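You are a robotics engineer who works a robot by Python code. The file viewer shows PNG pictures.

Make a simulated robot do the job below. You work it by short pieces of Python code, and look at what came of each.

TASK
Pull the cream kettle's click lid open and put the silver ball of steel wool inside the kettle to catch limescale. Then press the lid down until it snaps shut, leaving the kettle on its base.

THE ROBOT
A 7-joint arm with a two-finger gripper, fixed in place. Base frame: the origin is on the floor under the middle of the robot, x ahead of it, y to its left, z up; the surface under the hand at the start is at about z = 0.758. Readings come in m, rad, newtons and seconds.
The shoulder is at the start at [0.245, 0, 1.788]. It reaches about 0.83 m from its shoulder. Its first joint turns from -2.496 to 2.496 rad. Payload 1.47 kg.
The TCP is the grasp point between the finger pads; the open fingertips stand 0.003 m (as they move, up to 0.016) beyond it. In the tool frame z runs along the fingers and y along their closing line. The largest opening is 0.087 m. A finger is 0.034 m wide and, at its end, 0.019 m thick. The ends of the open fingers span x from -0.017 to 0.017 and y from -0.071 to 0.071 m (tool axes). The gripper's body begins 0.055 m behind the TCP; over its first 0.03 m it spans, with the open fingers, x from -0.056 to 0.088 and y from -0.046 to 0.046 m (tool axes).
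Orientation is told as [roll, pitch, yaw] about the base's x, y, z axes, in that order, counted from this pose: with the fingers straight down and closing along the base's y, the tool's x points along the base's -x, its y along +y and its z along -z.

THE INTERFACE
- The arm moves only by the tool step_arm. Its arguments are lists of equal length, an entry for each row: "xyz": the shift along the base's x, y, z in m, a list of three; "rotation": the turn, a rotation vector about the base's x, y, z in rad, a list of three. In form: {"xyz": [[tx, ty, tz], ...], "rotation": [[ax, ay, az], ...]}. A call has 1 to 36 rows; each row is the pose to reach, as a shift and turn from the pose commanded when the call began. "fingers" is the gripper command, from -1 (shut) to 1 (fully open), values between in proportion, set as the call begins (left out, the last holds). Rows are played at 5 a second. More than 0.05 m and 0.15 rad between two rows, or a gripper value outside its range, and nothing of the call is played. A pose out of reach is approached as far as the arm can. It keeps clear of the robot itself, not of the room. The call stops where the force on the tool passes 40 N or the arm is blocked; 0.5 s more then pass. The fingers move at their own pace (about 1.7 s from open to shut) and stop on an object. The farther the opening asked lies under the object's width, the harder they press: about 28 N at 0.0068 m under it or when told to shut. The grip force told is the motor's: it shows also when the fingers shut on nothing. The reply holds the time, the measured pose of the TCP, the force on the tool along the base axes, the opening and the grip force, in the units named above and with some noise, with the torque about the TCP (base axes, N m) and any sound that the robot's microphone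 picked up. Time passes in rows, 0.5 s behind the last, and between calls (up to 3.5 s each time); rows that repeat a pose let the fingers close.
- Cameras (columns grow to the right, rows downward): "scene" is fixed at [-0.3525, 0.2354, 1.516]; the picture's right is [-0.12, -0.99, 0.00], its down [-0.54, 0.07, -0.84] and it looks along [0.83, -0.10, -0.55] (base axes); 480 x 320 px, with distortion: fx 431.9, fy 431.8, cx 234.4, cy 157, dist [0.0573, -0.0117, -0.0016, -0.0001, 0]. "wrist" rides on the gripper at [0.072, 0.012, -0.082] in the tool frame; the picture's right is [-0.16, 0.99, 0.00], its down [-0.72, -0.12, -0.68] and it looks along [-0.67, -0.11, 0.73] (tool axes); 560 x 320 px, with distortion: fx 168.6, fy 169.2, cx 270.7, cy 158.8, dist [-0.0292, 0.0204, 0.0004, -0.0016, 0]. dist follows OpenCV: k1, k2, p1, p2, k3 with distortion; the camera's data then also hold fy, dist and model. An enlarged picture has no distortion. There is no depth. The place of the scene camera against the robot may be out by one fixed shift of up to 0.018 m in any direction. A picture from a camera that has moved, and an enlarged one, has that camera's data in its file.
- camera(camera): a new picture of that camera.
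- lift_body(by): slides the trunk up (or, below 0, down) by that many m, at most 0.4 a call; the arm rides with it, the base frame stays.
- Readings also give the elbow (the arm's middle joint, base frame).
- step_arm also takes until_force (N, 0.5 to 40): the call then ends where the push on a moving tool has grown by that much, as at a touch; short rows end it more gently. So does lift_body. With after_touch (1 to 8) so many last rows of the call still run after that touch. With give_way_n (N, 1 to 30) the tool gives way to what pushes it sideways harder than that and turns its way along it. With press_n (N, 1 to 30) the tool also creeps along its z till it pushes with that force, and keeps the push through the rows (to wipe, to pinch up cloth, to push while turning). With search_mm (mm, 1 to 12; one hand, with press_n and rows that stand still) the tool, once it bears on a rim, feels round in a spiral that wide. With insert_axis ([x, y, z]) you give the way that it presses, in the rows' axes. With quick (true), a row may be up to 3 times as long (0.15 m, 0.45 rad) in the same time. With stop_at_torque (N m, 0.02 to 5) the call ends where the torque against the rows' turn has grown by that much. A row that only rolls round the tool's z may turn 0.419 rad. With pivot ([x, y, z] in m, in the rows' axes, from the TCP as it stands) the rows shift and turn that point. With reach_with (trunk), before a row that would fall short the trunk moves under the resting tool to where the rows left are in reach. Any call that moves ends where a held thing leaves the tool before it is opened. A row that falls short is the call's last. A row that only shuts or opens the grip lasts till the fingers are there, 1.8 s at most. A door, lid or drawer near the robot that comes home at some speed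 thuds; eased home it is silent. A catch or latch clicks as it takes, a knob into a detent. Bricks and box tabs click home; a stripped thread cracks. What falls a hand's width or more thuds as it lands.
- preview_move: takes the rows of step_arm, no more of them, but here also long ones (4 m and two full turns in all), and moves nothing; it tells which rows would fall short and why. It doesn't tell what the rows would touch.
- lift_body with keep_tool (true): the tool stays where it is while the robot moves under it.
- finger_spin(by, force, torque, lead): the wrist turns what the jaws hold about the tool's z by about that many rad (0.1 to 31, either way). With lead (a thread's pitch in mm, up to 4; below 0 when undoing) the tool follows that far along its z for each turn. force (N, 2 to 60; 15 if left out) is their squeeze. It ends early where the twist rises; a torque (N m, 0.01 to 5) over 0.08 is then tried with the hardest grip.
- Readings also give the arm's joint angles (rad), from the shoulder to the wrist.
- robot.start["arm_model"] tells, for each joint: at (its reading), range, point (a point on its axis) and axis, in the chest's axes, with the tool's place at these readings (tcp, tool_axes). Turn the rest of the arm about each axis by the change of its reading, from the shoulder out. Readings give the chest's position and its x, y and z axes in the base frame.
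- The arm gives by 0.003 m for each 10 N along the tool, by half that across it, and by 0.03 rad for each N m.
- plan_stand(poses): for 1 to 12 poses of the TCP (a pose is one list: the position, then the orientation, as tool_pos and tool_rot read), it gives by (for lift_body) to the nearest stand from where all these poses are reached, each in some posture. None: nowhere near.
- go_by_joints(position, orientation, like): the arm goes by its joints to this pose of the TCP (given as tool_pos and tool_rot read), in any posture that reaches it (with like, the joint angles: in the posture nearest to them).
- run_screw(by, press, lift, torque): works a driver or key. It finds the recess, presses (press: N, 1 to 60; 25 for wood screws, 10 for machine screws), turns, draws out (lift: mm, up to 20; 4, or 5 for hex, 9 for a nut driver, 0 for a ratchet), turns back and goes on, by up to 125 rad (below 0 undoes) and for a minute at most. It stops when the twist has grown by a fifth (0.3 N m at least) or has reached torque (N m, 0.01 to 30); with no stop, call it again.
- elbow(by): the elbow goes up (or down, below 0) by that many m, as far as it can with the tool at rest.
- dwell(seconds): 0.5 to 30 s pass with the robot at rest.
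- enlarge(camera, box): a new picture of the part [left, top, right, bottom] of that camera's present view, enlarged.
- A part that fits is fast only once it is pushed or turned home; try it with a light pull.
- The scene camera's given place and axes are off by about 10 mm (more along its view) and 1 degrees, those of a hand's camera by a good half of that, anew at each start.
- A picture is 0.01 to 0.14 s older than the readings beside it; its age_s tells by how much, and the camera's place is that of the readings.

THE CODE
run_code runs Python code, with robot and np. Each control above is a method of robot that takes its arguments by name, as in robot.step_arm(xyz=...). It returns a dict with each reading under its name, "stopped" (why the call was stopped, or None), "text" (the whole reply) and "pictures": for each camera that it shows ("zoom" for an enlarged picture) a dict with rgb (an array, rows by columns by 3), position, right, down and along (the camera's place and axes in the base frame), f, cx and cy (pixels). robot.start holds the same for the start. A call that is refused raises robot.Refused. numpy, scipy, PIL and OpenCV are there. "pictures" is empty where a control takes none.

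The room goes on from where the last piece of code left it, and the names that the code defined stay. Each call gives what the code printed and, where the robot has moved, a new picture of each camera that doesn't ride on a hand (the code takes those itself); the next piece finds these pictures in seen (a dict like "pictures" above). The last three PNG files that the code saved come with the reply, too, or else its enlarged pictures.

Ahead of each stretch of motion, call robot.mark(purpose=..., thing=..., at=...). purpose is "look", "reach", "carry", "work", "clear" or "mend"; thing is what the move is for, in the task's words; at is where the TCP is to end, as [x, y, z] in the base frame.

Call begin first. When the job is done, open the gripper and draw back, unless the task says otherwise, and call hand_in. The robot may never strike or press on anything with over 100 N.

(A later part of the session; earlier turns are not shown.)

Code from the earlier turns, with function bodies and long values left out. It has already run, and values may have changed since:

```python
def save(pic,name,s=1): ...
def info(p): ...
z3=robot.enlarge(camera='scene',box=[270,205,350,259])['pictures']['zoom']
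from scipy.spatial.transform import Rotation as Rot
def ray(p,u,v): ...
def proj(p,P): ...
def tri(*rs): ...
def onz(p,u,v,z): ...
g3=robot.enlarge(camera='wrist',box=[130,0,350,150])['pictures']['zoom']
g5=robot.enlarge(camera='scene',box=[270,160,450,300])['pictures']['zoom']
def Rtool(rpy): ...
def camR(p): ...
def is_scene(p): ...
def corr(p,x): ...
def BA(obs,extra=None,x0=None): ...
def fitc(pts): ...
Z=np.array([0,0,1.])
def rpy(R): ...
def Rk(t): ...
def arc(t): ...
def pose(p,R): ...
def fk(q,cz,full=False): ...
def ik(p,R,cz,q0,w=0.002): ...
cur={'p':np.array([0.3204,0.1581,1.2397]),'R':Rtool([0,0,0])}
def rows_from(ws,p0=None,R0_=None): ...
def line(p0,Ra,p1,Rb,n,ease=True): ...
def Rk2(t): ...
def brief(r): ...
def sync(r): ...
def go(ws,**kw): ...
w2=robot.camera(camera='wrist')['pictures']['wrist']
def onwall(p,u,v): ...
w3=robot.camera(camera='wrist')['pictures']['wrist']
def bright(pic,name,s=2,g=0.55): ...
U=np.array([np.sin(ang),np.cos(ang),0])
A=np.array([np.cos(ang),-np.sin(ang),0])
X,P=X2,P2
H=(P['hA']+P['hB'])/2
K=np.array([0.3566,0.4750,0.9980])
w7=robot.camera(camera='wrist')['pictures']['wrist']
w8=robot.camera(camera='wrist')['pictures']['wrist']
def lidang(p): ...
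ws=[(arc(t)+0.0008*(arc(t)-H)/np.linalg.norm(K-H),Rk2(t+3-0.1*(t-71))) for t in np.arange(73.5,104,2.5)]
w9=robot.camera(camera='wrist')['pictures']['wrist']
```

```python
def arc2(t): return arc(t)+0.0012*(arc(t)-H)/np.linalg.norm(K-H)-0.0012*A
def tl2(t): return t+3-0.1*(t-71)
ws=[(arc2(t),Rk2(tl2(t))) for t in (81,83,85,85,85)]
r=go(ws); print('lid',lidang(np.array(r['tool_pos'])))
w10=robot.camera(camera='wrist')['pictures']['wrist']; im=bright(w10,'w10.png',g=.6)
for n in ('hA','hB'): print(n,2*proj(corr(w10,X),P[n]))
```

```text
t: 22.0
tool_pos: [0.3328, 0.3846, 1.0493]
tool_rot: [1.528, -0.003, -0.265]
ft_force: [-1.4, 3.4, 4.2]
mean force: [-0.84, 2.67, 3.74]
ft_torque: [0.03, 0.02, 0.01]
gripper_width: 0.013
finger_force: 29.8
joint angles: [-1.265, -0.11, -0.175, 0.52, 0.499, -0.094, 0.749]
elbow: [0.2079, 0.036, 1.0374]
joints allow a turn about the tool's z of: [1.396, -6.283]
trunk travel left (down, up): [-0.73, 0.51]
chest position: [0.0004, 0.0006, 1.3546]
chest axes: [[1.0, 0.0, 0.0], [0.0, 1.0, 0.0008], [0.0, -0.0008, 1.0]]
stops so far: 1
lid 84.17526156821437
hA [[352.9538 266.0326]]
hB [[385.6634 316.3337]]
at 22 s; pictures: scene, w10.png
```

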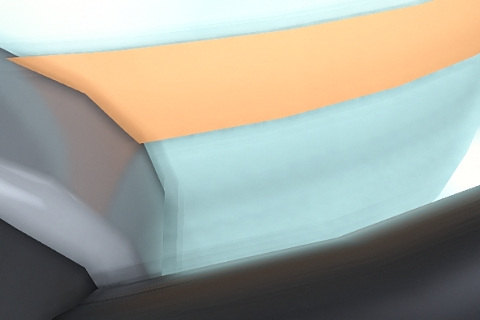

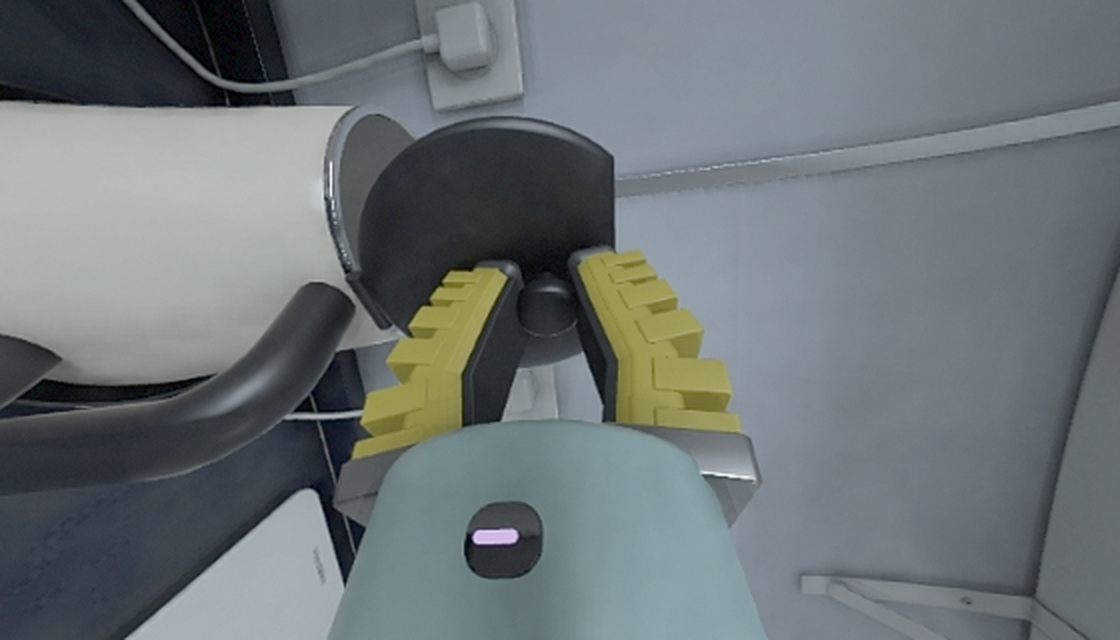

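```python
r=go([(arc2(t),Rk2(tl2(t))) for t in (82,79.5,79.5)]); 
w11=robot.camera(camera='wrist')['pictures']['wrist']
for n in ('hA','hB'): print(n,2*proj(corr(w11,X),P[n]))
Gopen=(cur['p'].copy(),cur['R'].copy())
robot.mark(purpose='clear',thing="kettle's click lid",at=[float(v) for v in cur['p']-0.05*cur['R'][:,2]])
r=go([Gopen]*3,fingers=0.15)
w12=robot.camera(camera='wrist')['pictures']['wrist']
bright(w11,'w11.png',g=.6);bright(w12,'w12.png',g=.6)
```

```text
t: 22.9
tool_pos: [0.334, 0.3906, 1.051]
tool_rot: [1.435, -0.001, -0.266]
ft_force: [-2.6, -0.6, 3.9]
ft_torque: [0.04, -0.01, 0.02]
gripper_width: 0.0159
finger_force: 29.2
joint angles: [-1.236, -0.105, -0.293, 0.539, 0.328, -0.168, 0.689]
elbow: [0.1871, 0.0585, 1.0538]
joints allow a turn about the tool's z of: [1.047, -6.283]
trunk travel left (down, up): [-0.73, 0.51]
chest position: [0.0003, 0.0005, 1.3546]
chest axes: [[1.0, 0.0, -0.0001], [0.0, 1.0, 0.0005], [0.0001, -0.0005, 1.0]]
stops so far: 1
hA [[355.3237 269.2839]]
hB [[387.5798 318.8668]]
t: 24.5
tool_pos: [0.3338, 0.3905, 1.051]
tool_rot: [1.431, -0.002, -0.265]
ft_force: [0.0, -0.5, -1.1]
mean force: [-0.17, -0.17, 0.31]
ft_torque: [-0.01, 0.0, -0.02]
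gripper_width: 0.0513
finger_force: 4.0
joint angles: [-1.239, -0.105, -0.297, 0.539, 0.321, -0.168, 0.688]
elbow: [0.1899, 0.0588, 1.0539]
joints allow a turn about the tool's z of: [1.047, -6.283]
trunk travel left (down, up): [-0.73, 0.51]
chest position: [0.0004, 0.0002, 1.3546]
chest axes: [[1.0, 0.0, 0.0], [0.0, 1.0, 0.0], [0.0, 0.0, 1.0]]
stops so far: 1
at 25 s; pictures: scene, w11.png, w12.png
```

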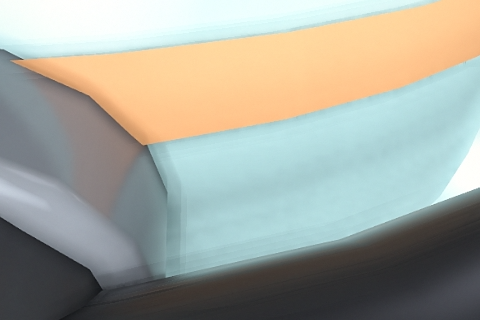

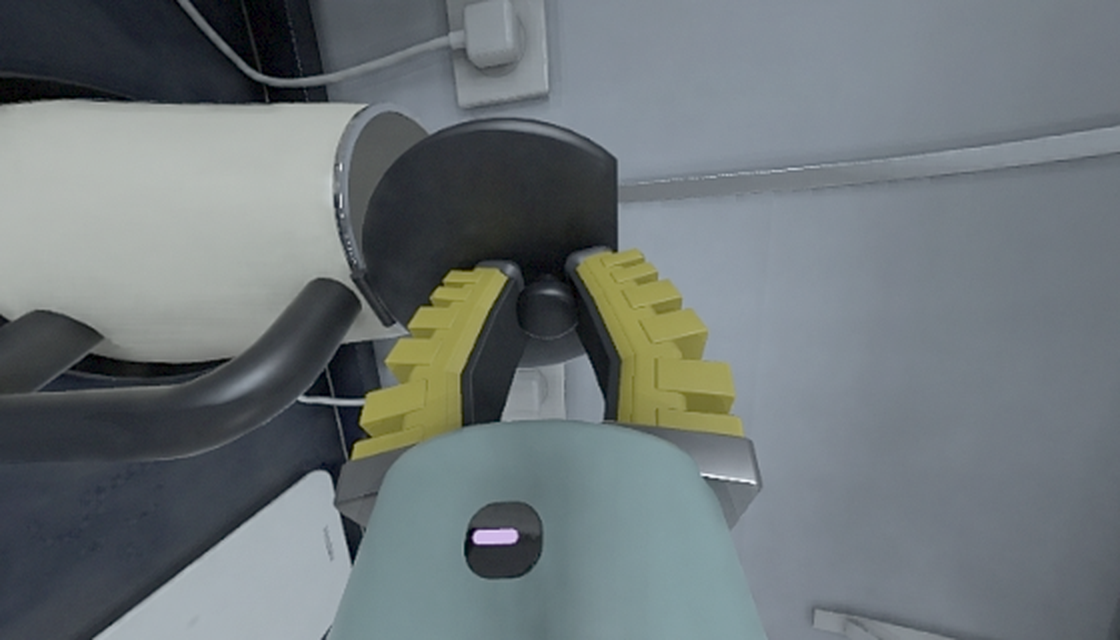

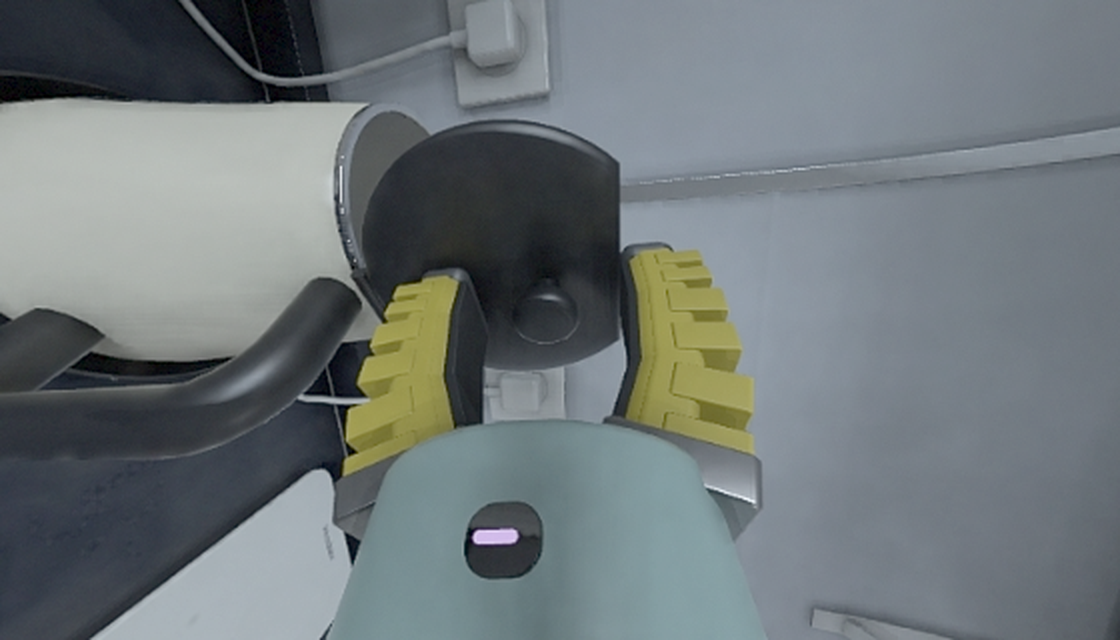

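```python
from scipy.optimize import minimize_scalar
def rotH(p,t): return H+Rot.from_rotvec(A*np.radians(t)).apply(p-H)
w12c=corr(w12,X)
f=lambda t: sum(np.sum((2*proj(w12c,rotH(P[n],t))[0]-uv)**2) for n,uv in (('cA',(619,163)),('cB',(620,341)),('knob',(546,314))))
s=minimize_scalar(f,bounds=(60,100),method='bounded'); print('lid',s.x,s.fun**.5); LID=s.x
print('lid top',rotH(P['cA'],LID),(rotH(P['cA'],LID)-H)@U, 'knob',rotH(P['knob'],LID))
print('bracket foot',onwall(w10,802/2,583/2),'top',onwall(w10,1033/2,608/2),'shelf at wall',onwall(w10,1115/2,280/2))
print('plug',onwall(w12,518/2,390/2),onwall(w12,490/2,35/2))
g5c=corr(g5,X);g3c=corr(g3,X);z3c=corr(z3,X)
print('bowl',tri(ray(g5c,355/2,520/2),ray(g3c,383/2,115/2)))
print('wool mid',tri(ray(z3c,453/2,345/2),ray(g3c,490/2,341/2),ray(corr(w3,X),266/2,269/2),ray(corr(w2,X),318/2,213/2)))
print('ketchup foot',onz(g5c,442/2,460/2,.765))
def Rw(yaw,tilt=0):
    R=Rtool([0,0,np.radians(yaw)]); return R@Rot.from_rotvec([0,np.radians(tilt),0]).as_matrix()
WO=np.array([.392,-.011,.773])
for dz in (0,.05,.08,.10,.12,.14):
    print(dz,robot.plan_stand(poses=[pose(WO-[0,0,dz],Rw(-120))])['text'])
print(Rw(-120,-6))
```

```text
lid 82.609276161805 5.70818326929428
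lid top [0.3025 0.4255 1.0748] 0.012498341062101782 knob [0.3342 0.3909 1.0481]
bracket foot [0.7586 0.2714 1.2784] top [0.7574 0.2726 1.4702] shelf at wall [0.5283 0.5017 1.4699]
plug [0.5819 0.4481 0.9677] [0.3427 0.6873 0.9682]
bowl (array([ 0.2544, -0.0267,  0.7869]), [0.0002, 0.0002])
wool mid (array([ 0.3899, -0.0114,  0.7739]), [0.001, 0.0016, 0.0015, 0.0018])
ketchup foot [ 0.304  -0.0884  0.765 ]
0 by: 0.0
0.05 by: -0.1
0.08 by: -0.1
0.1 by: -0.1
0.12 by: -0.2
0.14 by: -0.2
[[ 0.4973  0.866  -0.0523]
 [ 0.8613 -0.5    -0.0905]
 [-0.1045  0.     -0.9945]]
at 25 s; pictures: scene
```

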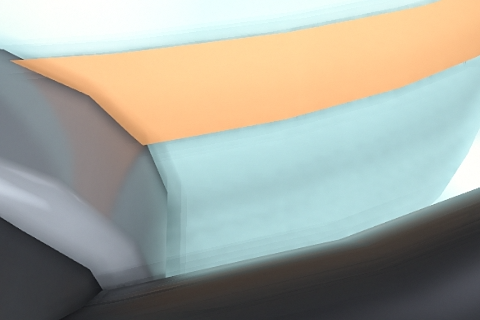

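```python
WO=np.array([.390,-.0114,.773])
Rg=Rw(-120,-5)
p1=cur['p']-0.035*cur['R'][:,2]
for M in ([.37,.17,.95],[.38,.12,.92]):
  M=np.array(M); Rm=Rot.from_rotvec(Rot.from_matrix(Rg@cur['R'].T).as_rotvec()*0.75).as_matrix()@cur['R']
  for dz in (.0,.05,.08,.11):
    o=np.array([0,0,-dz])
    ws=[(p1,cur['R'])]+line(p1,cur['R'],M,Rm,12,False)+[(M+o,Rm)]+line(M+o,Rm,WO+[0,0,.07]+o,Rg,6,False)+line(WO+[0,0,.07]+o,Rg,WO+o,Rg,3,False)
    print(M,dz,robot.preview_move(**rows_from(ws))['text'][:260])
```

```text
[0.37 0.17 0.95] 0.0 would fall short: row 5, 6, 7, 8, 9, 10, 11, 12, 13, 14, 15, 16, 17, 18, 19, 20, 21, 22, 23 (row 5: joint 3, 4 at its end (1 is at the shoulder); short by 0.009 m and 0.07 rad; another posture of the arm reaches the last pose; with reach_with the robot looks f
[0.37 0.17 0.95] 0.05 would fall short: row 5, 6, 7, 8, 9, 10, 11, 12, 13, 14, 15, 16, 17, 18, 19, 20, 21, 22, 23 (row 5: joint 3, 4 at its end (1 is at the shoulder); short by 0.009 m and 0.07 rad; another posture of the arm reaches the last pose; with reach_with the robot looks f
[0.37 0.17 0.95] 0.08 would fall short: row 5, 6, 7, 8, 9, 10, 11, 12, 13, 14, 17, 18, 19, 20 (row 5: joint 3, 4 at its end (1 is at the shoulder); short by 0.009 m and 0.07 rad; another posture of the arm reaches the last pose; with reach_with the robot looks for a place from whic
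[0.37 0.17 0.95] 0.11 would fall short: row 5, 6, 7, 8, 9, 10, 11, 12, 13, 14, 17 (row 5: joint 3, 4 at its end (1 is at the shoulder); short by 0.009 m and 0.07 rad; another posture of the arm reaches the last pose; with reach_with the robot looks for a place from which the rows a
[0.38 0.12 0.92] 0.0 would fall short: row 5, 6, 7, 8, 9, 10, 11, 12, 13, 14, 15, 16, 17, 18, 19, 20, 21, 22, 23 (row 5: joint 3, 4 at its end (1 is at the shoulder); short by 0.011 m and 0.07 rad; another posture of the arm reaches the last pose; with reach_with the robot looks f
[0.38 0.12 0.92] 0.05 would fall short: row 5, 6, 7, 8, 9, 10, 11, 12, 13, 14, 15, 16, 17, 18, 19, 20, 21, 22, 23 (row 5: joint 3, 4 at its end (1 is at the shoulder); short by 0.011 m and 0.07 rad; another posture of the arm reaches the last pose; with reach_with the robot looks f
[0.38 0.12 0.92] 0.08 would fall short: row 5, 6, 7, 8, 9, 10, 11, 12, 13, 14, 15, 16, 17, 18, 19, 20, 21, 22, 23 (row 5: joint 3, 4 at its end (1 is at the shoulder); short by 0.011 m and 0.07 rad; another posture of the arm reaches the last pose; with reach_with the robot looks f
[0.38 0.12 0.92] 0.11 would fall short: row 5, 6, 7, 8, 9, 10, 11, 12, 13, 14, 15 (row 5: joint 3, 4 at its end (1 is at the shoulder); short by 0.011 m and 0.07 rad; another posture of the arm reaches the last pose; with reach_with the robot looks for a place from which the rows a
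at 25 s; pictures: scene
```

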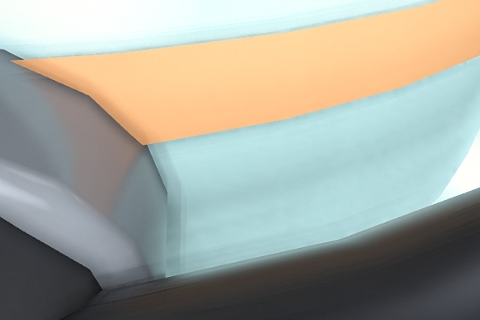

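```python
for dz in (.11,.14,.17,.2):
    o=np.array([0,0,-dz])
    for zz in (.09,):
        ws=[(p1,cur['R']),(p1+o,cur['R'])]+line(p1+o,cur['R'],WO+[0,0,zz]+o,Rg,18,False)+line(WO+[0,0,zz]+o,Rg,WO+o,Rg,3,False)
        print(dz,robot.preview_move(**rows_from(ws))['text'][:300])
```

```text
0.11 would fall short: row 17, 18, 19, 20 (row 17: the arm would meet the robot's body; short by 0.011 m and 0.07 rad; another posture of the arm reaches the last pose; with reach_with the robot looks for a place from which the rows are in reach)
0.14 every row is in reach
0.17 would fall short: row 23 (row 23: the arm is stretched; short by 0.029 m and 0.0 rad; the last pose is in reach with the trunk moved by -0.1 m; with reach_with the robot looks for a place from which the rows are in reach)
0.2 would fall short: row 22, 23 (row 22: the arm is stretched; short by 0.028 m and 0.0 rad; the last pose is in reach with the trunk moved by -0.15 m; with reach_with the robot looks for a place from which the rows are in reach)
at 25 s; pictures: scene
```

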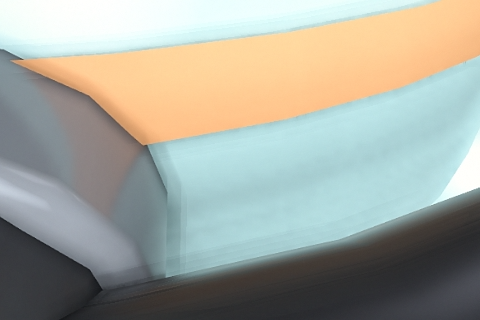

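```python
robot.mark(purpose='clear',thing="kettle's click lid",at=[float(v) for v in p1])
r=go(line(cur['p'],cur['R'],p1,cur['R'],2))
robot.mark(purpose='reach',thing="ball of steel wool",at=[float(v) for v in WO])
r=robot.lift_body(by=0.16,keep_tool=True); print(r['text']); sync(r)
pre=WO-0.085*Rg[:,2]
ws=line(cur['p'],cur['R'],pre,Rg,20)
print(robot.preview_move(**rows_from(ws))['text'])
k5=robot.enlarge(camera='scene',box=[10,90,220,230])['pictures']['zoom']; bright(k5,'k5.png',g=.7)
```

```text
t: 25.4
tool_pos: [0.3244, 0.357, 1.0535]
tool_rot: [1.431, -0.002, -0.265]
ft_force: [0.1, 0.5, -0.4]
ft_torque: [-0.02, 0.0, -0.01]
gripper_width: 0.0513
finger_force: 4.2
joint angles: [-1.325, -0.15, -0.307, 0.579, 0.342, -0.168, 0.681]
elbow: [0.1767, 0.0246, 1.0597]
joints allow a turn about the tool's z of: [0.873, -6.109]
trunk travel left (down, up): [-0.73, 0.51]
chest position: [0.0004, 0.0003, 1.3546]
chest axes: [[1.0, 0.0, 0.0], [0.0, 1.0, 0.0001], [0.0, -0.0001, 1.0]]
stops so far: 1
t: 28.4
tool_pos: [0.3242, 0.357, 1.0535]
tool_rot: [1.436, -0.002, -0.265]
ft_force: [-0.3, 0.3, 0.0]
ft_torque: [-0.02, -0.02, 0.0]
gripper_width: 0.0513
finger_force: 3.8
joint angles: [-1.616, -0.072, 0.058, 0.307, 0.726, 0.161, 1.065]
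elbow: [0.266, 0.015, 1.1613]
trunk travel left (down, up): [-0.89, 0.35]
chest position: [-0.0005, 0.0011, 1.5167]
chest axes: [[1.0, 0.0, -0.0001], [0.0, 1.0, 0.0], [0.0001, 0.0, 1.0]]
stops so far: 1
every row is in reach
at 28 s; pictures: scene, k5.png
```

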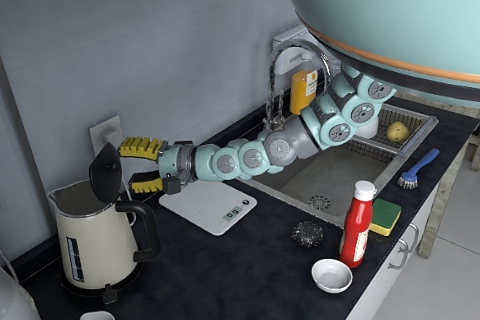

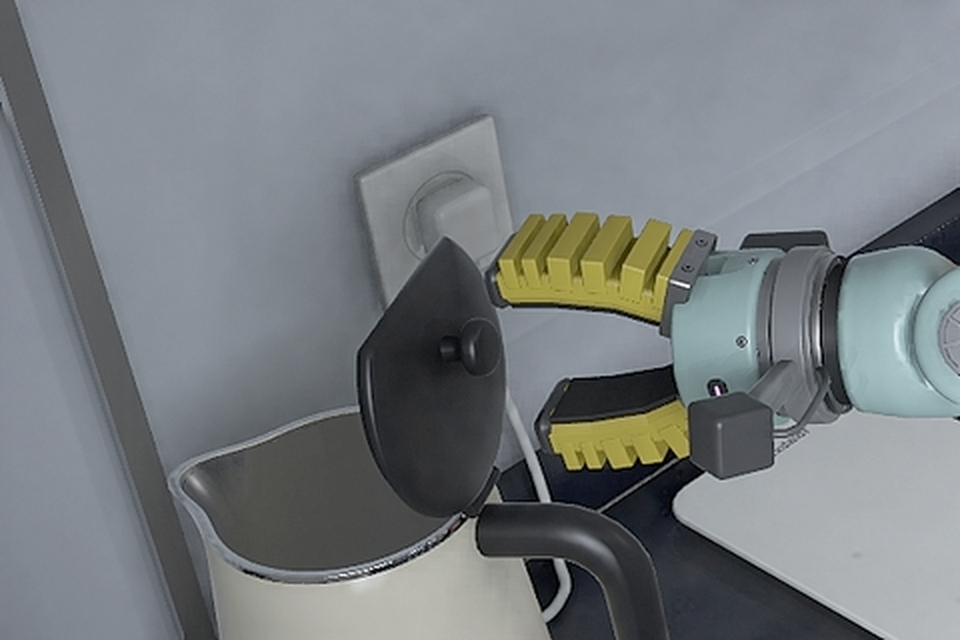

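```python
k6=robot.enlarge(camera='scene',box=[35,135,165,225])['pictures']['zoom']
# keep level until the handle is passed, then sink
ws=line(cur['p'],cur['R'],pre,Rg,18)
print(robot.preview_move(**rows_from(ws))['text'])
r=go(ws,fingers=0.8)
v1=robot.enlarge(camera='wrist',box=[150,20,410,200])['pictures']['zoom']; bright(v1,'v1.png',g=.6)
print('wool',2*proj(corr(v1,X),WO))
k7=robot.enlarge(camera='scene',box=[220,120,420,300])['pictures']['zoom']; bright(k7,'k7.png',g=.7); bright(k6,'k6.png',g=.7)
```

```text
every row is in reach
Traceback (most recent call last):
  File "code33", line 5, in <module>
    r=go(ws,fingers=0.8)
  File "code15", line 6, in go
    r=robot.step_arm(**rows_from(ws),**kw); print(r['text'])
Refused: row 8 steps farther than a row can; nothing moved
at 28 s; pictures: scene, 149_zoom.png
```

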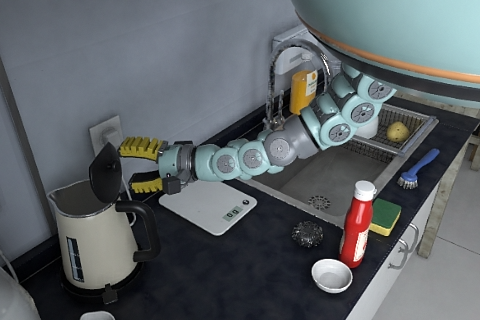

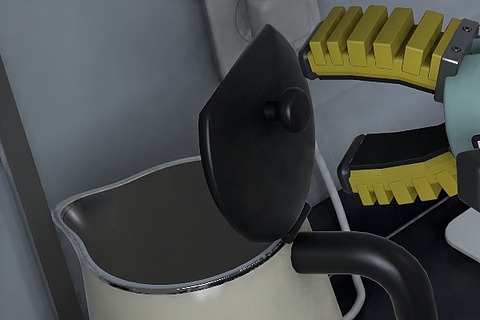

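```python
ws=line(cur['p'],cur['R'],pre,Rg,21)
print(robot.preview_move(**rows_from(ws))['text'])
r=go(ws,fingers=0.8)
v1=robot.enlarge(camera='wrist',box=[150,20,410,200])['pictures']['zoom']; bright(v1,'v1.png',g=.6)
print('wool',2*proj(corr(v1,X),WO))
k7=robot.enlarge(camera='scene',box=[220,120,420,300])['pictures']['zoom']; bright(k7,'k7.png',g=.7)
```

```text
every row is in reach
t: 34.6
tool_pos: [0.3942, -0.0045, 0.8581]
tool_rot: [-0.005, -0.089, -2.092]
ft_force: [0.9, 0.4, -0.3]
ft_torque: [0.01, 0.0, 0.06]
gripper_width: 0.0793
finger_force: 1.6
joint angles: [-0.442, -0.068, 0.127, 0.318, 0.229, -0.382, 2.473]
elbow: [0.2832, -0.033, 1.1669]
joints allow a turn about the tool's z of: [2.967, -6.283]
trunk travel left (down, up): [-0.89, 0.35]
chest position: [-0.0005, 0.0011, 1.5163]
chest axes: [[1.0, 0.0, 0.0001], [0.0, 1.0, 0.0], [-0.0001, 0.0, 1.0]]
stops so far: 1
wool [[530.1002 298.68  ]]
at 35 s; pictures: scene, v1.png, k7.png
```

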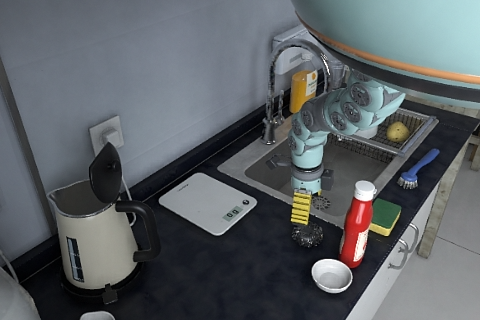

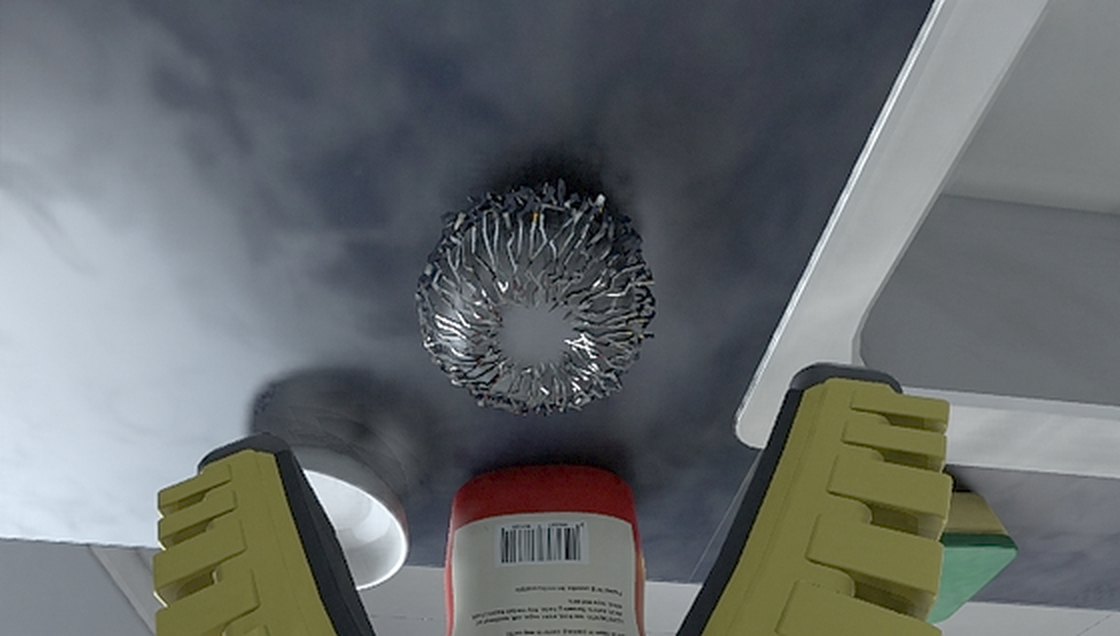

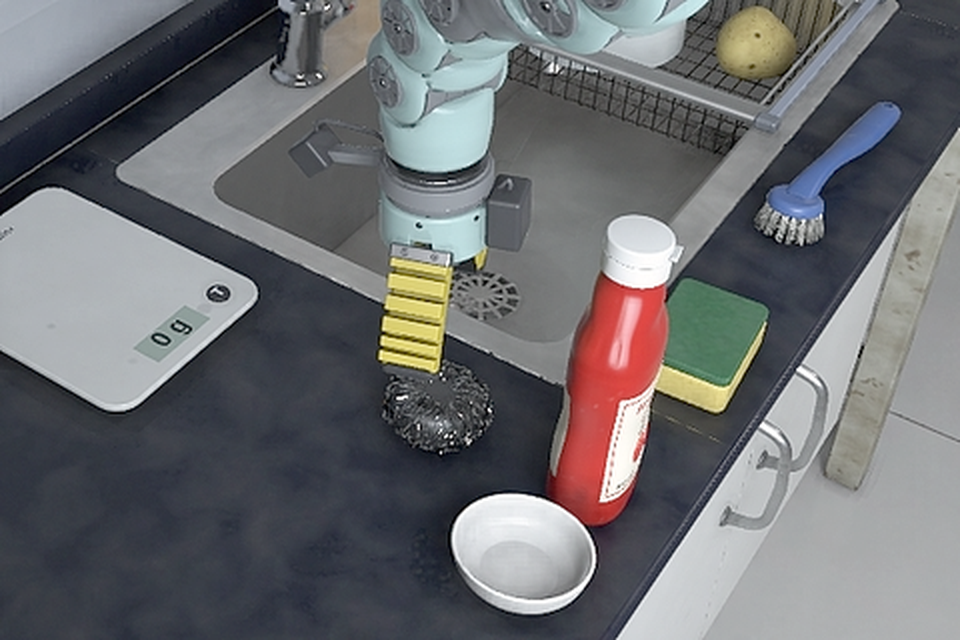

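```python
v1c=corr(v1,X)
Wm,e=tri(ray(z3c,453/2,345/2),ray(v1c,537/2,297/2)); print(Wm,e)
Wt,e=tri(ray(z3c,457/2,293/2),ray(v1c,537/2,334/2)); print(Wt,e)
c=onz(v1c,537/2,297/2,.775); print(c, np.linalg.norm(onz(v1c,419/2,305/2,.775)-onz(v1c,655/2,290/2,.775)))
WO=np.array([c[0],c[1],.775])
ws=line(cur['p'],cur['R'],WO+[0,0,.03],Rg,4)
print(robot.preview_move(**rows_from(ws))['text'])
robot.mark(purpose='reach',thing="ball of steel wool",at=[float(v) for v in WO])
r=go(ws)
if not r['stopped']:
    r=robot.lift_body(by=-0.03,until_force=5); print(r['text']); sync(r)
v2=robot.enlarge(camera='wrist',box=[150,40,410,220])['pictures']['zoom']; bright(v2,'v2.png',g=.6)
```

```text
[ 0.3917 -0.0118  0.772 ] [0.0008, 0.0008]
[ 0.3902 -0.0121  0.7887] [0.0022, 0.0022]
[ 0.3927 -0.0114  0.775 ] 0.07170245688267587
every row is in reach
t: 35.8
tool_pos: [0.3938, -0.0099, 0.8052]
tool_rot: [-0.003, -0.087, -2.089]
ft_force: [0.4, -0.1, 0.8]
ft_torque: [0.0, -0.02, -0.01]
gripper_width: 0.0793
finger_force: 1.6
joint angles: [-0.468, 0.03, 0.099, 0.129, 0.237, -0.23, 2.344]
elbow: [0.3242, -0.0078, 1.1533]
joints allow a turn about the tool's z of: [0.698, -5.411]
trunk travel left (down, up): [-0.89, 0.35]
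chest position: [-0.0005, 0.0011, 1.5163]
chest axes: [[1.0, 0.0, 0.0], [0.0, 1.0, 0.0], [0.0, 0.0, 1.0]]
stops so far: 1
t: 38.2
tool_pos: [0.3922, -0.0099, 0.7751]
tool_rot: [-0.003, -0.087, -2.089]
ft_force: [-0.6, 0.3, 0.3]
ft_torque: [0.03, 0.0, 0.01]
gripper_width: 0.0793
finger_force: 1.3
joint angles: [-0.496, 0.033, 0.105, 0.117, 0.264, -0.222, 2.342]
elbow: [0.3232, -0.0052, 1.1243]
trunk travel left (down, up): [-0.86, 0.38]
chest position: [-0.0002, -0.0001, 1.4864]
chest axes: [[1.0, 0.0, 0.0], [0.0, 1.0, 0.0], [0.0, 0.0, 1.0]]
stops so far: 1
at 38 s; pictures: scene, v2.png
```

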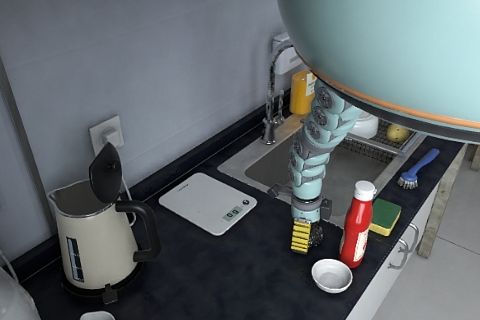

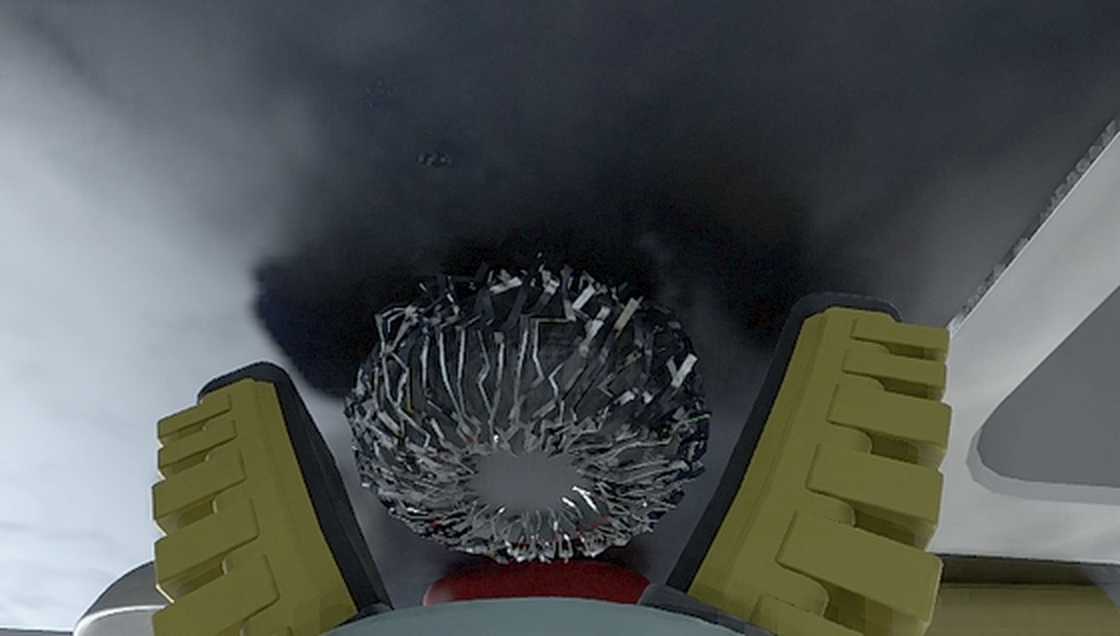

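```python
r=go([(cur['p'].copy(),cur['R'].copy())],fingers=-1)
v3=robot.enlarge(camera='wrist',box=[150,40,410,220])['pictures']['zoom']; bright(v3,'v3.png',g=.6)
k8=robot.enlarge(camera='scene',box=[260,170,380,270])['pictures']['zoom']; bright(k8,'k8.png',g=.7)
k6c=corr(k6,X)
rim=[onz(k6c,u,v,.971) for u,v in [(70,238),(85,262),(120,284),(165,292),(215,287),(255,268),(195,158),(165,163)]]
print('outer',fitc(rim[1:]))
rim=[onz(k6c,u,v,.971) for u,v in [(92,256),(122,277),(165,284),(215,280),(252,262),(195,164),(165,168)]]
print('inner',fitc(rim)); print('spout',(onz(k6c,53,210,.972)-H)@U)
```

```text
t: 40.0
tool_pos: [0.3923, -0.0096, 0.7751]
tool_rot: [-0.003, -0.087, -2.096]
ft_force: [-0.8, -0.3, -0.4]
mean force: [-0.04, 0.01, -0.09]
ft_torque: [-0.02, 0.0, -0.01]
gripper_width: 0.0518
finger_force: 21.9
joint angles: [-0.494, 0.033, 0.103, 0.117, 0.264, -0.222, 2.346]
elbow: [0.3232, -0.0052, 1.1243]
joints allow a turn about the tool's z of: [0.698, -5.411]
trunk travel left (down, up): [-0.86, 0.38]
chest position: [-0.0002, -0.0001, 1.4864]
chest axes: [[1.0, 0.0, 0.0], [0.0, 1.0, 0.0], [0.0, 0.0, 1.0]]
stops so far: 1
outer (array([0.3477, 0.4581]), np.float64(0.06012177903105914))
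inner (array([0.3476, 0.4589]), np.float64(0.054652504599034535))
spout 0.1377716872241166
at 40 s; pictures: scene, v3.png, k8.png
```

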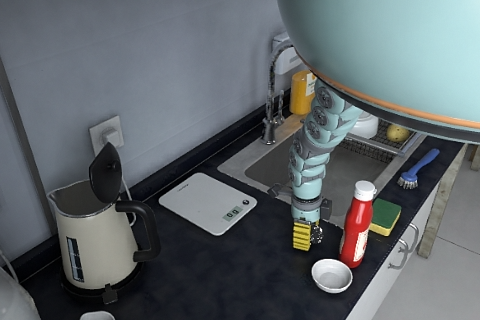

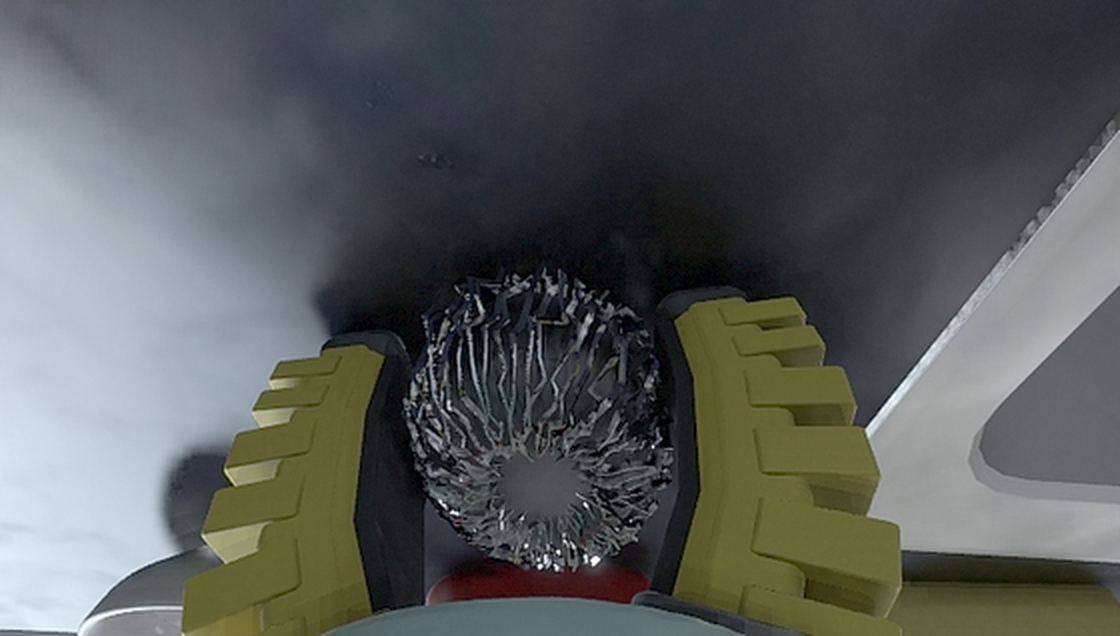

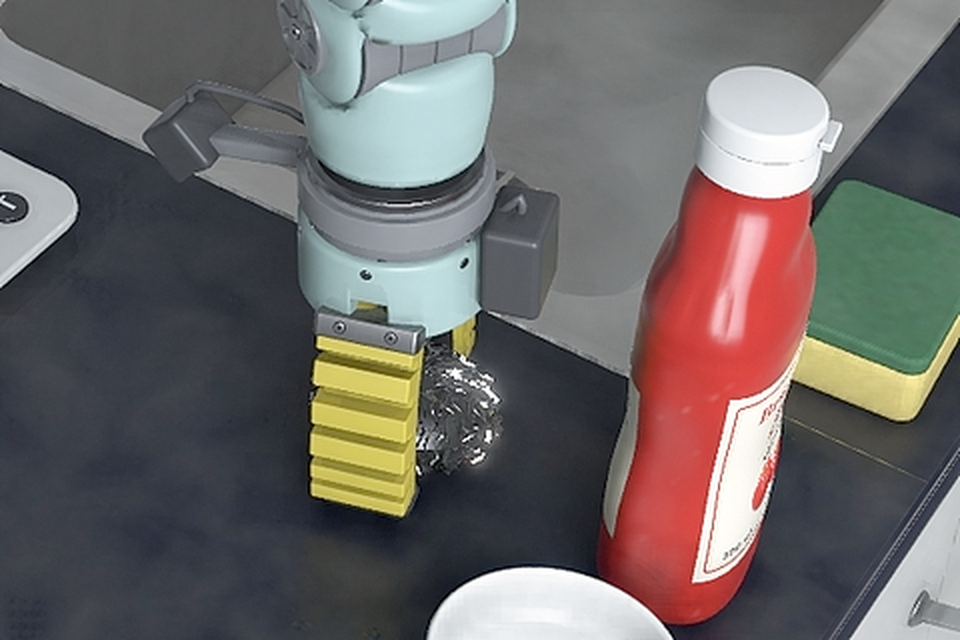

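```python
from scipy.interpolate import CubicSpline, PchipInterpolator
def path(pts,Ra,Rb,n,r0=0.,r1=1.):
    pts=np.array(pts); d=np.r_[0,np.cumsum(np.linalg.norm(np.diff(pts,axis=0),axis=1))]; d/=d[-1]
    sp=PchipInterpolator(d,pts); rv=Rot.from_matrix(Rb@Ra.T).as_rotvec(); out=[]
    for i in range(1,n+1):
        s=i/n; s=0.5*s+0.5*(3*s*s-2*s**3); t=np.clip((s-r0)/(r1-r0),0,1)
        out.append((sp(s),Rot.from_rotvec(rv*t).as_matrix()@Ra))
    return out
def steps(ws):
    ps=[cur['p']]+[w[0] for w in ws]; Rs=[cur['R']]+[w[1] for w in ws]
    return round(max(np.linalg.norm(np.diff(ps,axis=0),axis=1)),4), round(max(Rot.from_matrix(b@a.T).magnitude() for a,b in zip(Rs,Rs[1:])),3)
OV=H+0.071*U; OV[2]=1.125
for mid in ([[.393,0.005,.83],[.378,.15,.98],[.352,.31,1.105]],[[.394,0.01,.82],[.385,.18,.97],[.36,.32,1.105]]):
    ws=path([cur['p']]+mid+[OV],cur['R'],Rk2(0),21,0.12,0.95)
    print(steps(ws),robot.preview_move(**rows_from(ws))['text'])
print(np.array([w[0] for w in ws]))
```

```text
(np.float64(0.0401), 0.131) every row is in reach
(np.float64(0.0403), 0.131) every row is in reach
[[ 0.3931 -0.0038  0.7914]
 [ 0.3939  0.0047  0.8105]
 [ 0.394   0.0167  0.83  ]
 [ 0.3936  0.0332  0.8501]
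 [ 0.3929  0.0542  0.8706]
 [ 0.3917  0.0792  0.8913]
 [ 0.3902  0.1071  0.9125]
 [ 0.3883  0.1365  0.9343]
 [ 0.3862  0.1657  0.9574]
 [ 0.3836  0.193   0.9829]
 [ 0.3789  0.2186  1.013 ]
 [ 0.373   0.2435  1.0441]
 [ 0.3672  0.2686  1.0722]
 [ 0.3625  0.2945  1.0935]
 [ 0.3599  0.3216  1.1054]
 [ 0.3585  0.3499  1.1119]
 [ 0.3574  0.3782  1.1172]
 [ 0.3566  0.4055  1.121 ]
 [ 0.3561  0.4308  1.1235]
 [ 0.3558  0.4532  1.1247]
 [ 0.3557  0.4719  1.125 ]]
at 40 s; pictures: scene
```

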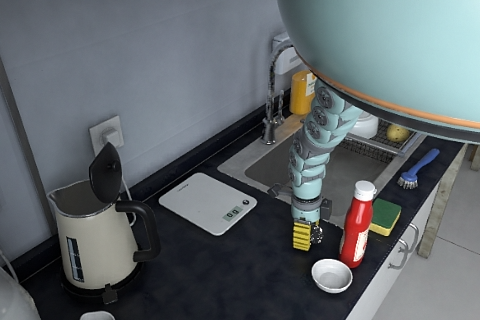

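```python
OV[2]=1.122
REL=H+0.071*U; REL[2]=0.986
robot.mark(purpose='carry',thing="ball of steel wool",at=[float(v) for v in REL])
ws=path([cur['p'],[.393,0.005,.83],[.381,.16,.98],[.354,.315,1.107],OV],cur['R'],Rk2(0),21,0.12,0.95)
pv=robot.preview_move(**rows_from(ws))['text']; print(steps(ws),pv)
if pv.startswith('every'):
    r=go(ws)
    v4=robot.enlarge(camera='wrist',box=[150,0,410,190])['pictures']['zoom']; bright(v4,'v4.png',g=.6)
    for n in ('hA','hB'): print(n,2*proj(corr(v4,X),P[n]))
    k9=robot.enlarge(camera='scene',box=[10,70,220,230])['pictures']['zoom']; bright(k9,'k9.png',g=.7)
```

```text
(np.float64(0.0405), 0.131) every row is in reach
t: 44.9
tool_pos: [0.3558, 0.4692, 1.1204]
tool_rot: [0.002, 0.003, -0.263]
ft_force: [0.5, -0.2, 0.7]
ft_torque: [0.02, -0.01, -0.03]
gripper_width: 0.0424
finger_force: 22.5
joint angles: [-1.738, 0.445, 0.269, 0.051, 0.124, -0.524, 1.478]
elbow: [0.2965, 0.3218, 1.3662]
joints allow a turn about the tool's z of: [1.396, -4.712]
trunk travel left (down, up): [-0.86, 0.38]
chest position: [-0.0002, -0.0007, 1.4841]
chest axes: [[1.0, 0.0, -0.0001], [0.0, 1.0, -0.0002], [0.0001, 0.0002, 1.0]]
stops so far: 1
hA [[364.208  270.4086]]
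hB [[386.2304 336.3885]]
at 45 s; pictures: scene, v4.png, k9.png
```

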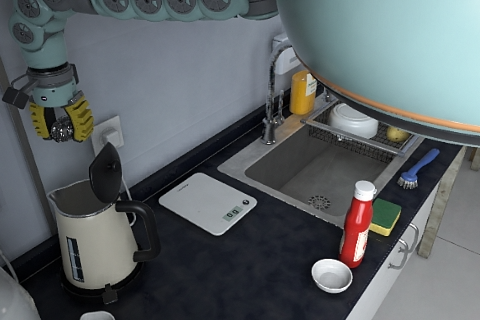

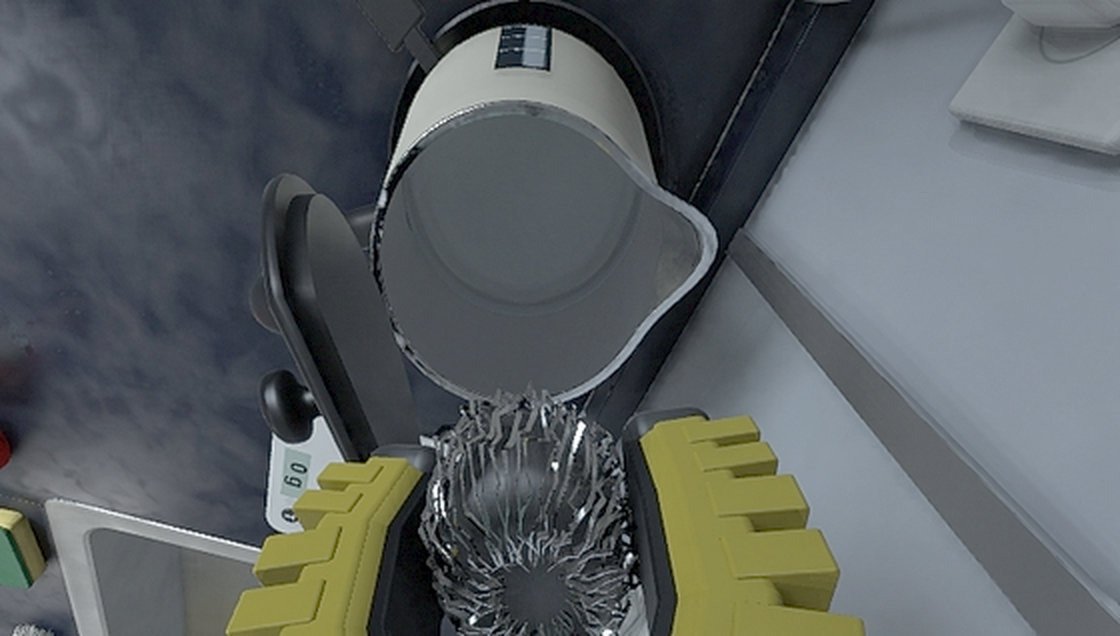

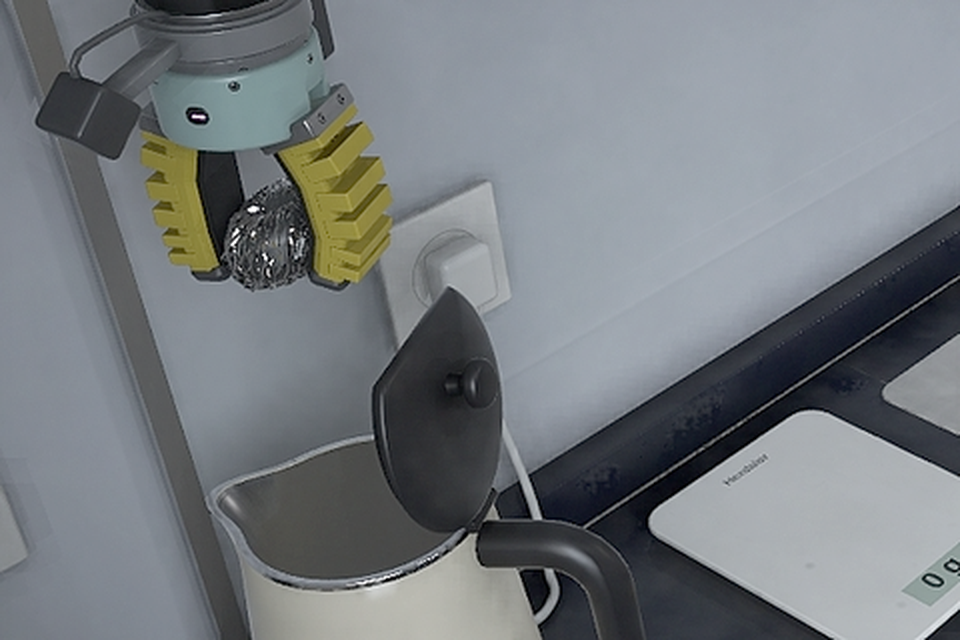

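```python
v4c=corr(v4,X); k9c=corr(k9,X)
def ua(p): d=p-H; return np.array([d@U,d@A,p[2]])
outer=[(371,245),(385,185),(440,120),(510,100),(580,116),(403,350),(450,390),(590,390)]
inner=[(382,245),(395,190),(445,128),(510,112),(575,127),(410,345),(455,382),(585,380)]
for z in (.965,.968,.971):
    c,rr=fitc([onz(v4c,u/2,v/2,z) for u,v in outer]); c2,r2=fitc([onz(v4c,u/2,v/2,z) for u,v in inner])
    c3,r3=fitc([onz(k6c,u,v,z) for u,v in [(92,256),(122,277),(165,284),(215,280),(252,262),(195,164),(165,168)]])
    print(z,ua(np.r_[c,z]),round(rr,4),ua(np.r_[c2,z]),round(r2,4),'scene',ua(np.r_[c3,z]),round(r3,4))
print('spout tip',ua(tri(ray(v4c,718/2,243/2),ray(k6c,53,210))[0]))
print('spout inner',[ua(onz(v4c,u/2,v/2,.97)) for u,v in [(703,245),(690,215),(650,190),(690,275),(655,305)]])
print('lid edge',[ua(onz(v4c,u/2,v/2,1.075)) for u,v in [(268,260),(300,355),(345,455)]])
for z in (1.066,1.072): print('plug edge',[ua(onz(v4c,u/2,v/2,z)) for u,v in [(308,230),(318,300),(345,375),(375,445)]])
print('knob',ua(tri(ray(v4c,286/2,405/2),ray(k9c,479/2,383/2))[0]), ua(rotH(P['knob'],LID)))
# hand outline
Rt=Rtool(r['tool_rot']); pt=np.array(r['tool_pos'])
def ontoolx(p,u,v,x):
    o,d=ray(p,u,v); o=Rt.T@(o-pt); d=Rt.T@d; return o+d*(x-o[0])/d[0]
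print([ontoolx(v4c,u/2,v/2,.017) for u,v in [(320,465),(295,500),(262,545),(236,595),(757,420),(776,450),(803,478),(828,532),(862,618)]])
```

```text
0.965 [0.06  0.002 0.965] 0.0606 [0.0598 0.0008 0.965 ] 0.0562 scene [0.0606 0.0023 0.965 ] 0.0553
0.968 [0.0603 0.001  0.968 ] 0.0599 [ 0.0601 -0.0002  0.968 ] 0.0555 scene [ 0.0585 -0.0011  0.968 ] 0.055
0.971 [0.0605 0.     0.971 ] 0.0591 [ 0.0603 -0.0011  0.971 ] 0.0548 scene [ 0.0563 -0.0046  0.971 ] 0.0547
spout tip [ 0.1426 -0.0006  0.9657]
spout inner [array([ 0.1351, -0.0016,  0.97  ]), array([ 0.1297, -0.0131,  0.97  ]), array([ 0.1148, -0.0239,  0.97  ]), array([0.1304, 0.0091, 0.97  ]), array([0.1163, 0.0191, 0.97  ])]
lid edge [array([ 0.0142, -0.0469,  1.075 ]), array([ 0.0116, -0.0243,  1.075 ]), array([0.0114, 0.0066, 1.075 ])]
plug edge [array([ 0.0222, -0.0496,  1.066 ]), array([ 0.0179, -0.0339,  1.066 ]), array([ 0.0169, -0.0134,  1.066 ]), array([0.0173, 0.0101, 1.066 ])]
plug edge [array([ 0.0246, -0.0507,  1.072 ]), array([ 0.0205, -0.0357,  1.072 ]), array([ 0.0196, -0.016 ,  1.072 ]), array([0.0199, 0.0064, 1.072 ])]
knob [-0.0131  0.0006  1.0489] [-0.0128 -0.0002  1.0481]
[array([ 0.017 , -0.0428,  0.0056]), array([ 0.017 , -0.0445, -0.0055]), array([ 0.017 , -0.0466, -0.0178]), array([ 0.017 , -0.0466, -0.0295]), array([0.017 , 0.0441, 0.0022]), array([ 0.017 ,  0.0445, -0.0076]), array([ 0.017 ,  0.0462, -0.0159]), array([ 0.017 ,  0.0454, -0.0286]), array([ 0.017 ,  0.0438, -0.0442])]
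at 45 s; pictures: none, as the robot has not moved
```

```python
tgt=H+0.0745*U; tgt[2]=1.122
ws=[(tgt,Rk2(0))]
pv=robot.preview_move(**rows_from(ws))['text']; print(pv)
REL=H+0.072*U; REL[2]=0.981
robot.mark(purpose='carry',thing="ball of steel wool",at=[float(v) for v in REL])
r=go(ws); print(ua(np.array(r['tool_pos'])))
if ua(np.array(r['tool_pos']))[0]>0.0705:
    r=robot.lift_body(by=float(REL[2]-r['tool_pos'][2]),until_force=4); print(r['text']); sync(r); print(ua(cur['p']))
v5=robot.enlarge(camera='wrist',box=[130,20,430,230])['pictures']['zoom']; bright(v5,'v5.png',g=.6)
```

```text
every row is in reach
t: 45.6
tool_pos: [0.3576, 0.4738, 1.1207]
tool_rot: [0.002, 0.003, -0.265]
ft_force: [0.7, 0.0, 0.0]
ft_torque: [0.0, -0.02, 0.0]
gripper_width: 0.0424
finger_force: 23.1
joint angles: [-1.672, 0.461, 0.225, 0.03, 0.084, -0.508, 1.491]
elbow: [0.3032, 0.3233, 1.3738]
joints allow a turn about the tool's z of: [1.396, -4.712]
trunk travel left (down, up): [-0.86, 0.38]
chest position: [-0.0001, -0.0006, 1.4841]
chest axes: [[1.0, 0.0, 0.0], [0.0, 1.0, -0.0001], [0.0, 0.0001, 1.0]]
stops so far: 1
[0.0733 0.0013 1.1207]
t: 54.9
tool_pos: [0.358, 0.4742, 0.9825]
tool_rot: [0.004, 0.003, -0.265]
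ft_force: [-0.2, -0.1, 0.7]
ft_torque: [0.0, -0.01, -0.01]
gripper_width: 0.0424
finger_force: 22.8
joint angles: [-1.66, 0.466, 0.215, 0.021, 0.077, -0.499, 1.494]
elbow: [0.3045, 0.3279, 1.24]
trunk travel left (down, up): [-0.721, 0.519]
chest position: [0.0002, 0.0003, 1.3478]
chest axes: [[1.0, 0.0, 0.0], [0.0, 1.0, 0.0], [0.0, 0.0, 1.0]]
stops so far: 1
[0.0738 0.0016 0.9825]
at 55 s; pictures: scene, v5.png
```

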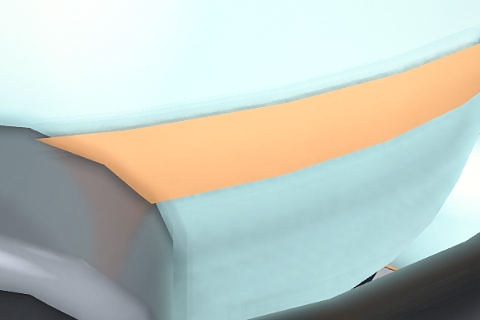

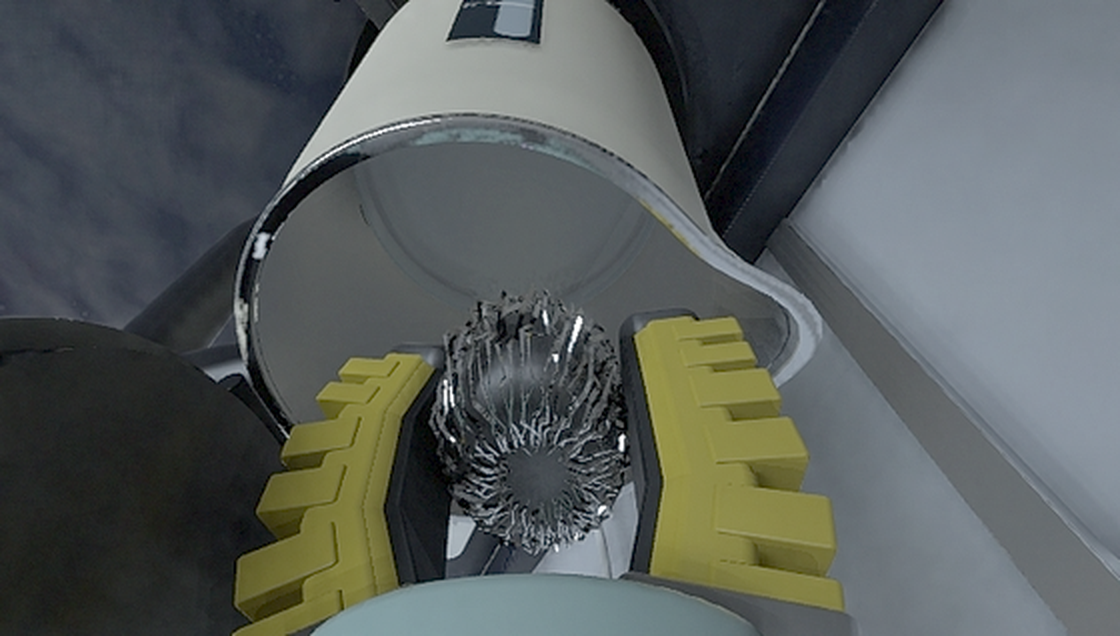

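```python
robot.mark(purpose='clear',thing="ball of steel wool",at=[float(v) for v in cur['p']])
r=go([(cur['p'].copy(),cur['R'].copy())],fingers=0.48)
v6=robot.enlarge(camera='wrist',box=[130,20,430,230])['pictures']['zoom']; bright(v6,'v6.png',g=.6)
```

```text
t: 55.7
tool_pos: [0.3579, 0.4747, 0.9827]
tool_rot: [0.004, 0.003, -0.265]
ft_force: [-0.8, 0.6, 0.3]
mean force: [-0.05, -0.49, -0.11]
ft_torque: [-0.04, 0.02, 0.0]
gripper_width: 0.0661
finger_force: 2.7
joint angles: [-1.662, 0.466, 0.216, 0.021, 0.077, -0.497, 1.494]
elbow: [0.3045, 0.3279, 1.24]
joints allow a turn about the tool's z of: [1.396, -4.712]
trunk travel left (down, up): [-0.721, 0.519]
chest position: [0.0002, 0.0004, 1.3478]
chest axes: [[1.0, 0.0, 0.0], [0.0, 1.0, 0.0002], [0.0, -0.0002, 1.0]]
stops so far: 1
at 56 s; pictures: scene, v6.png
```

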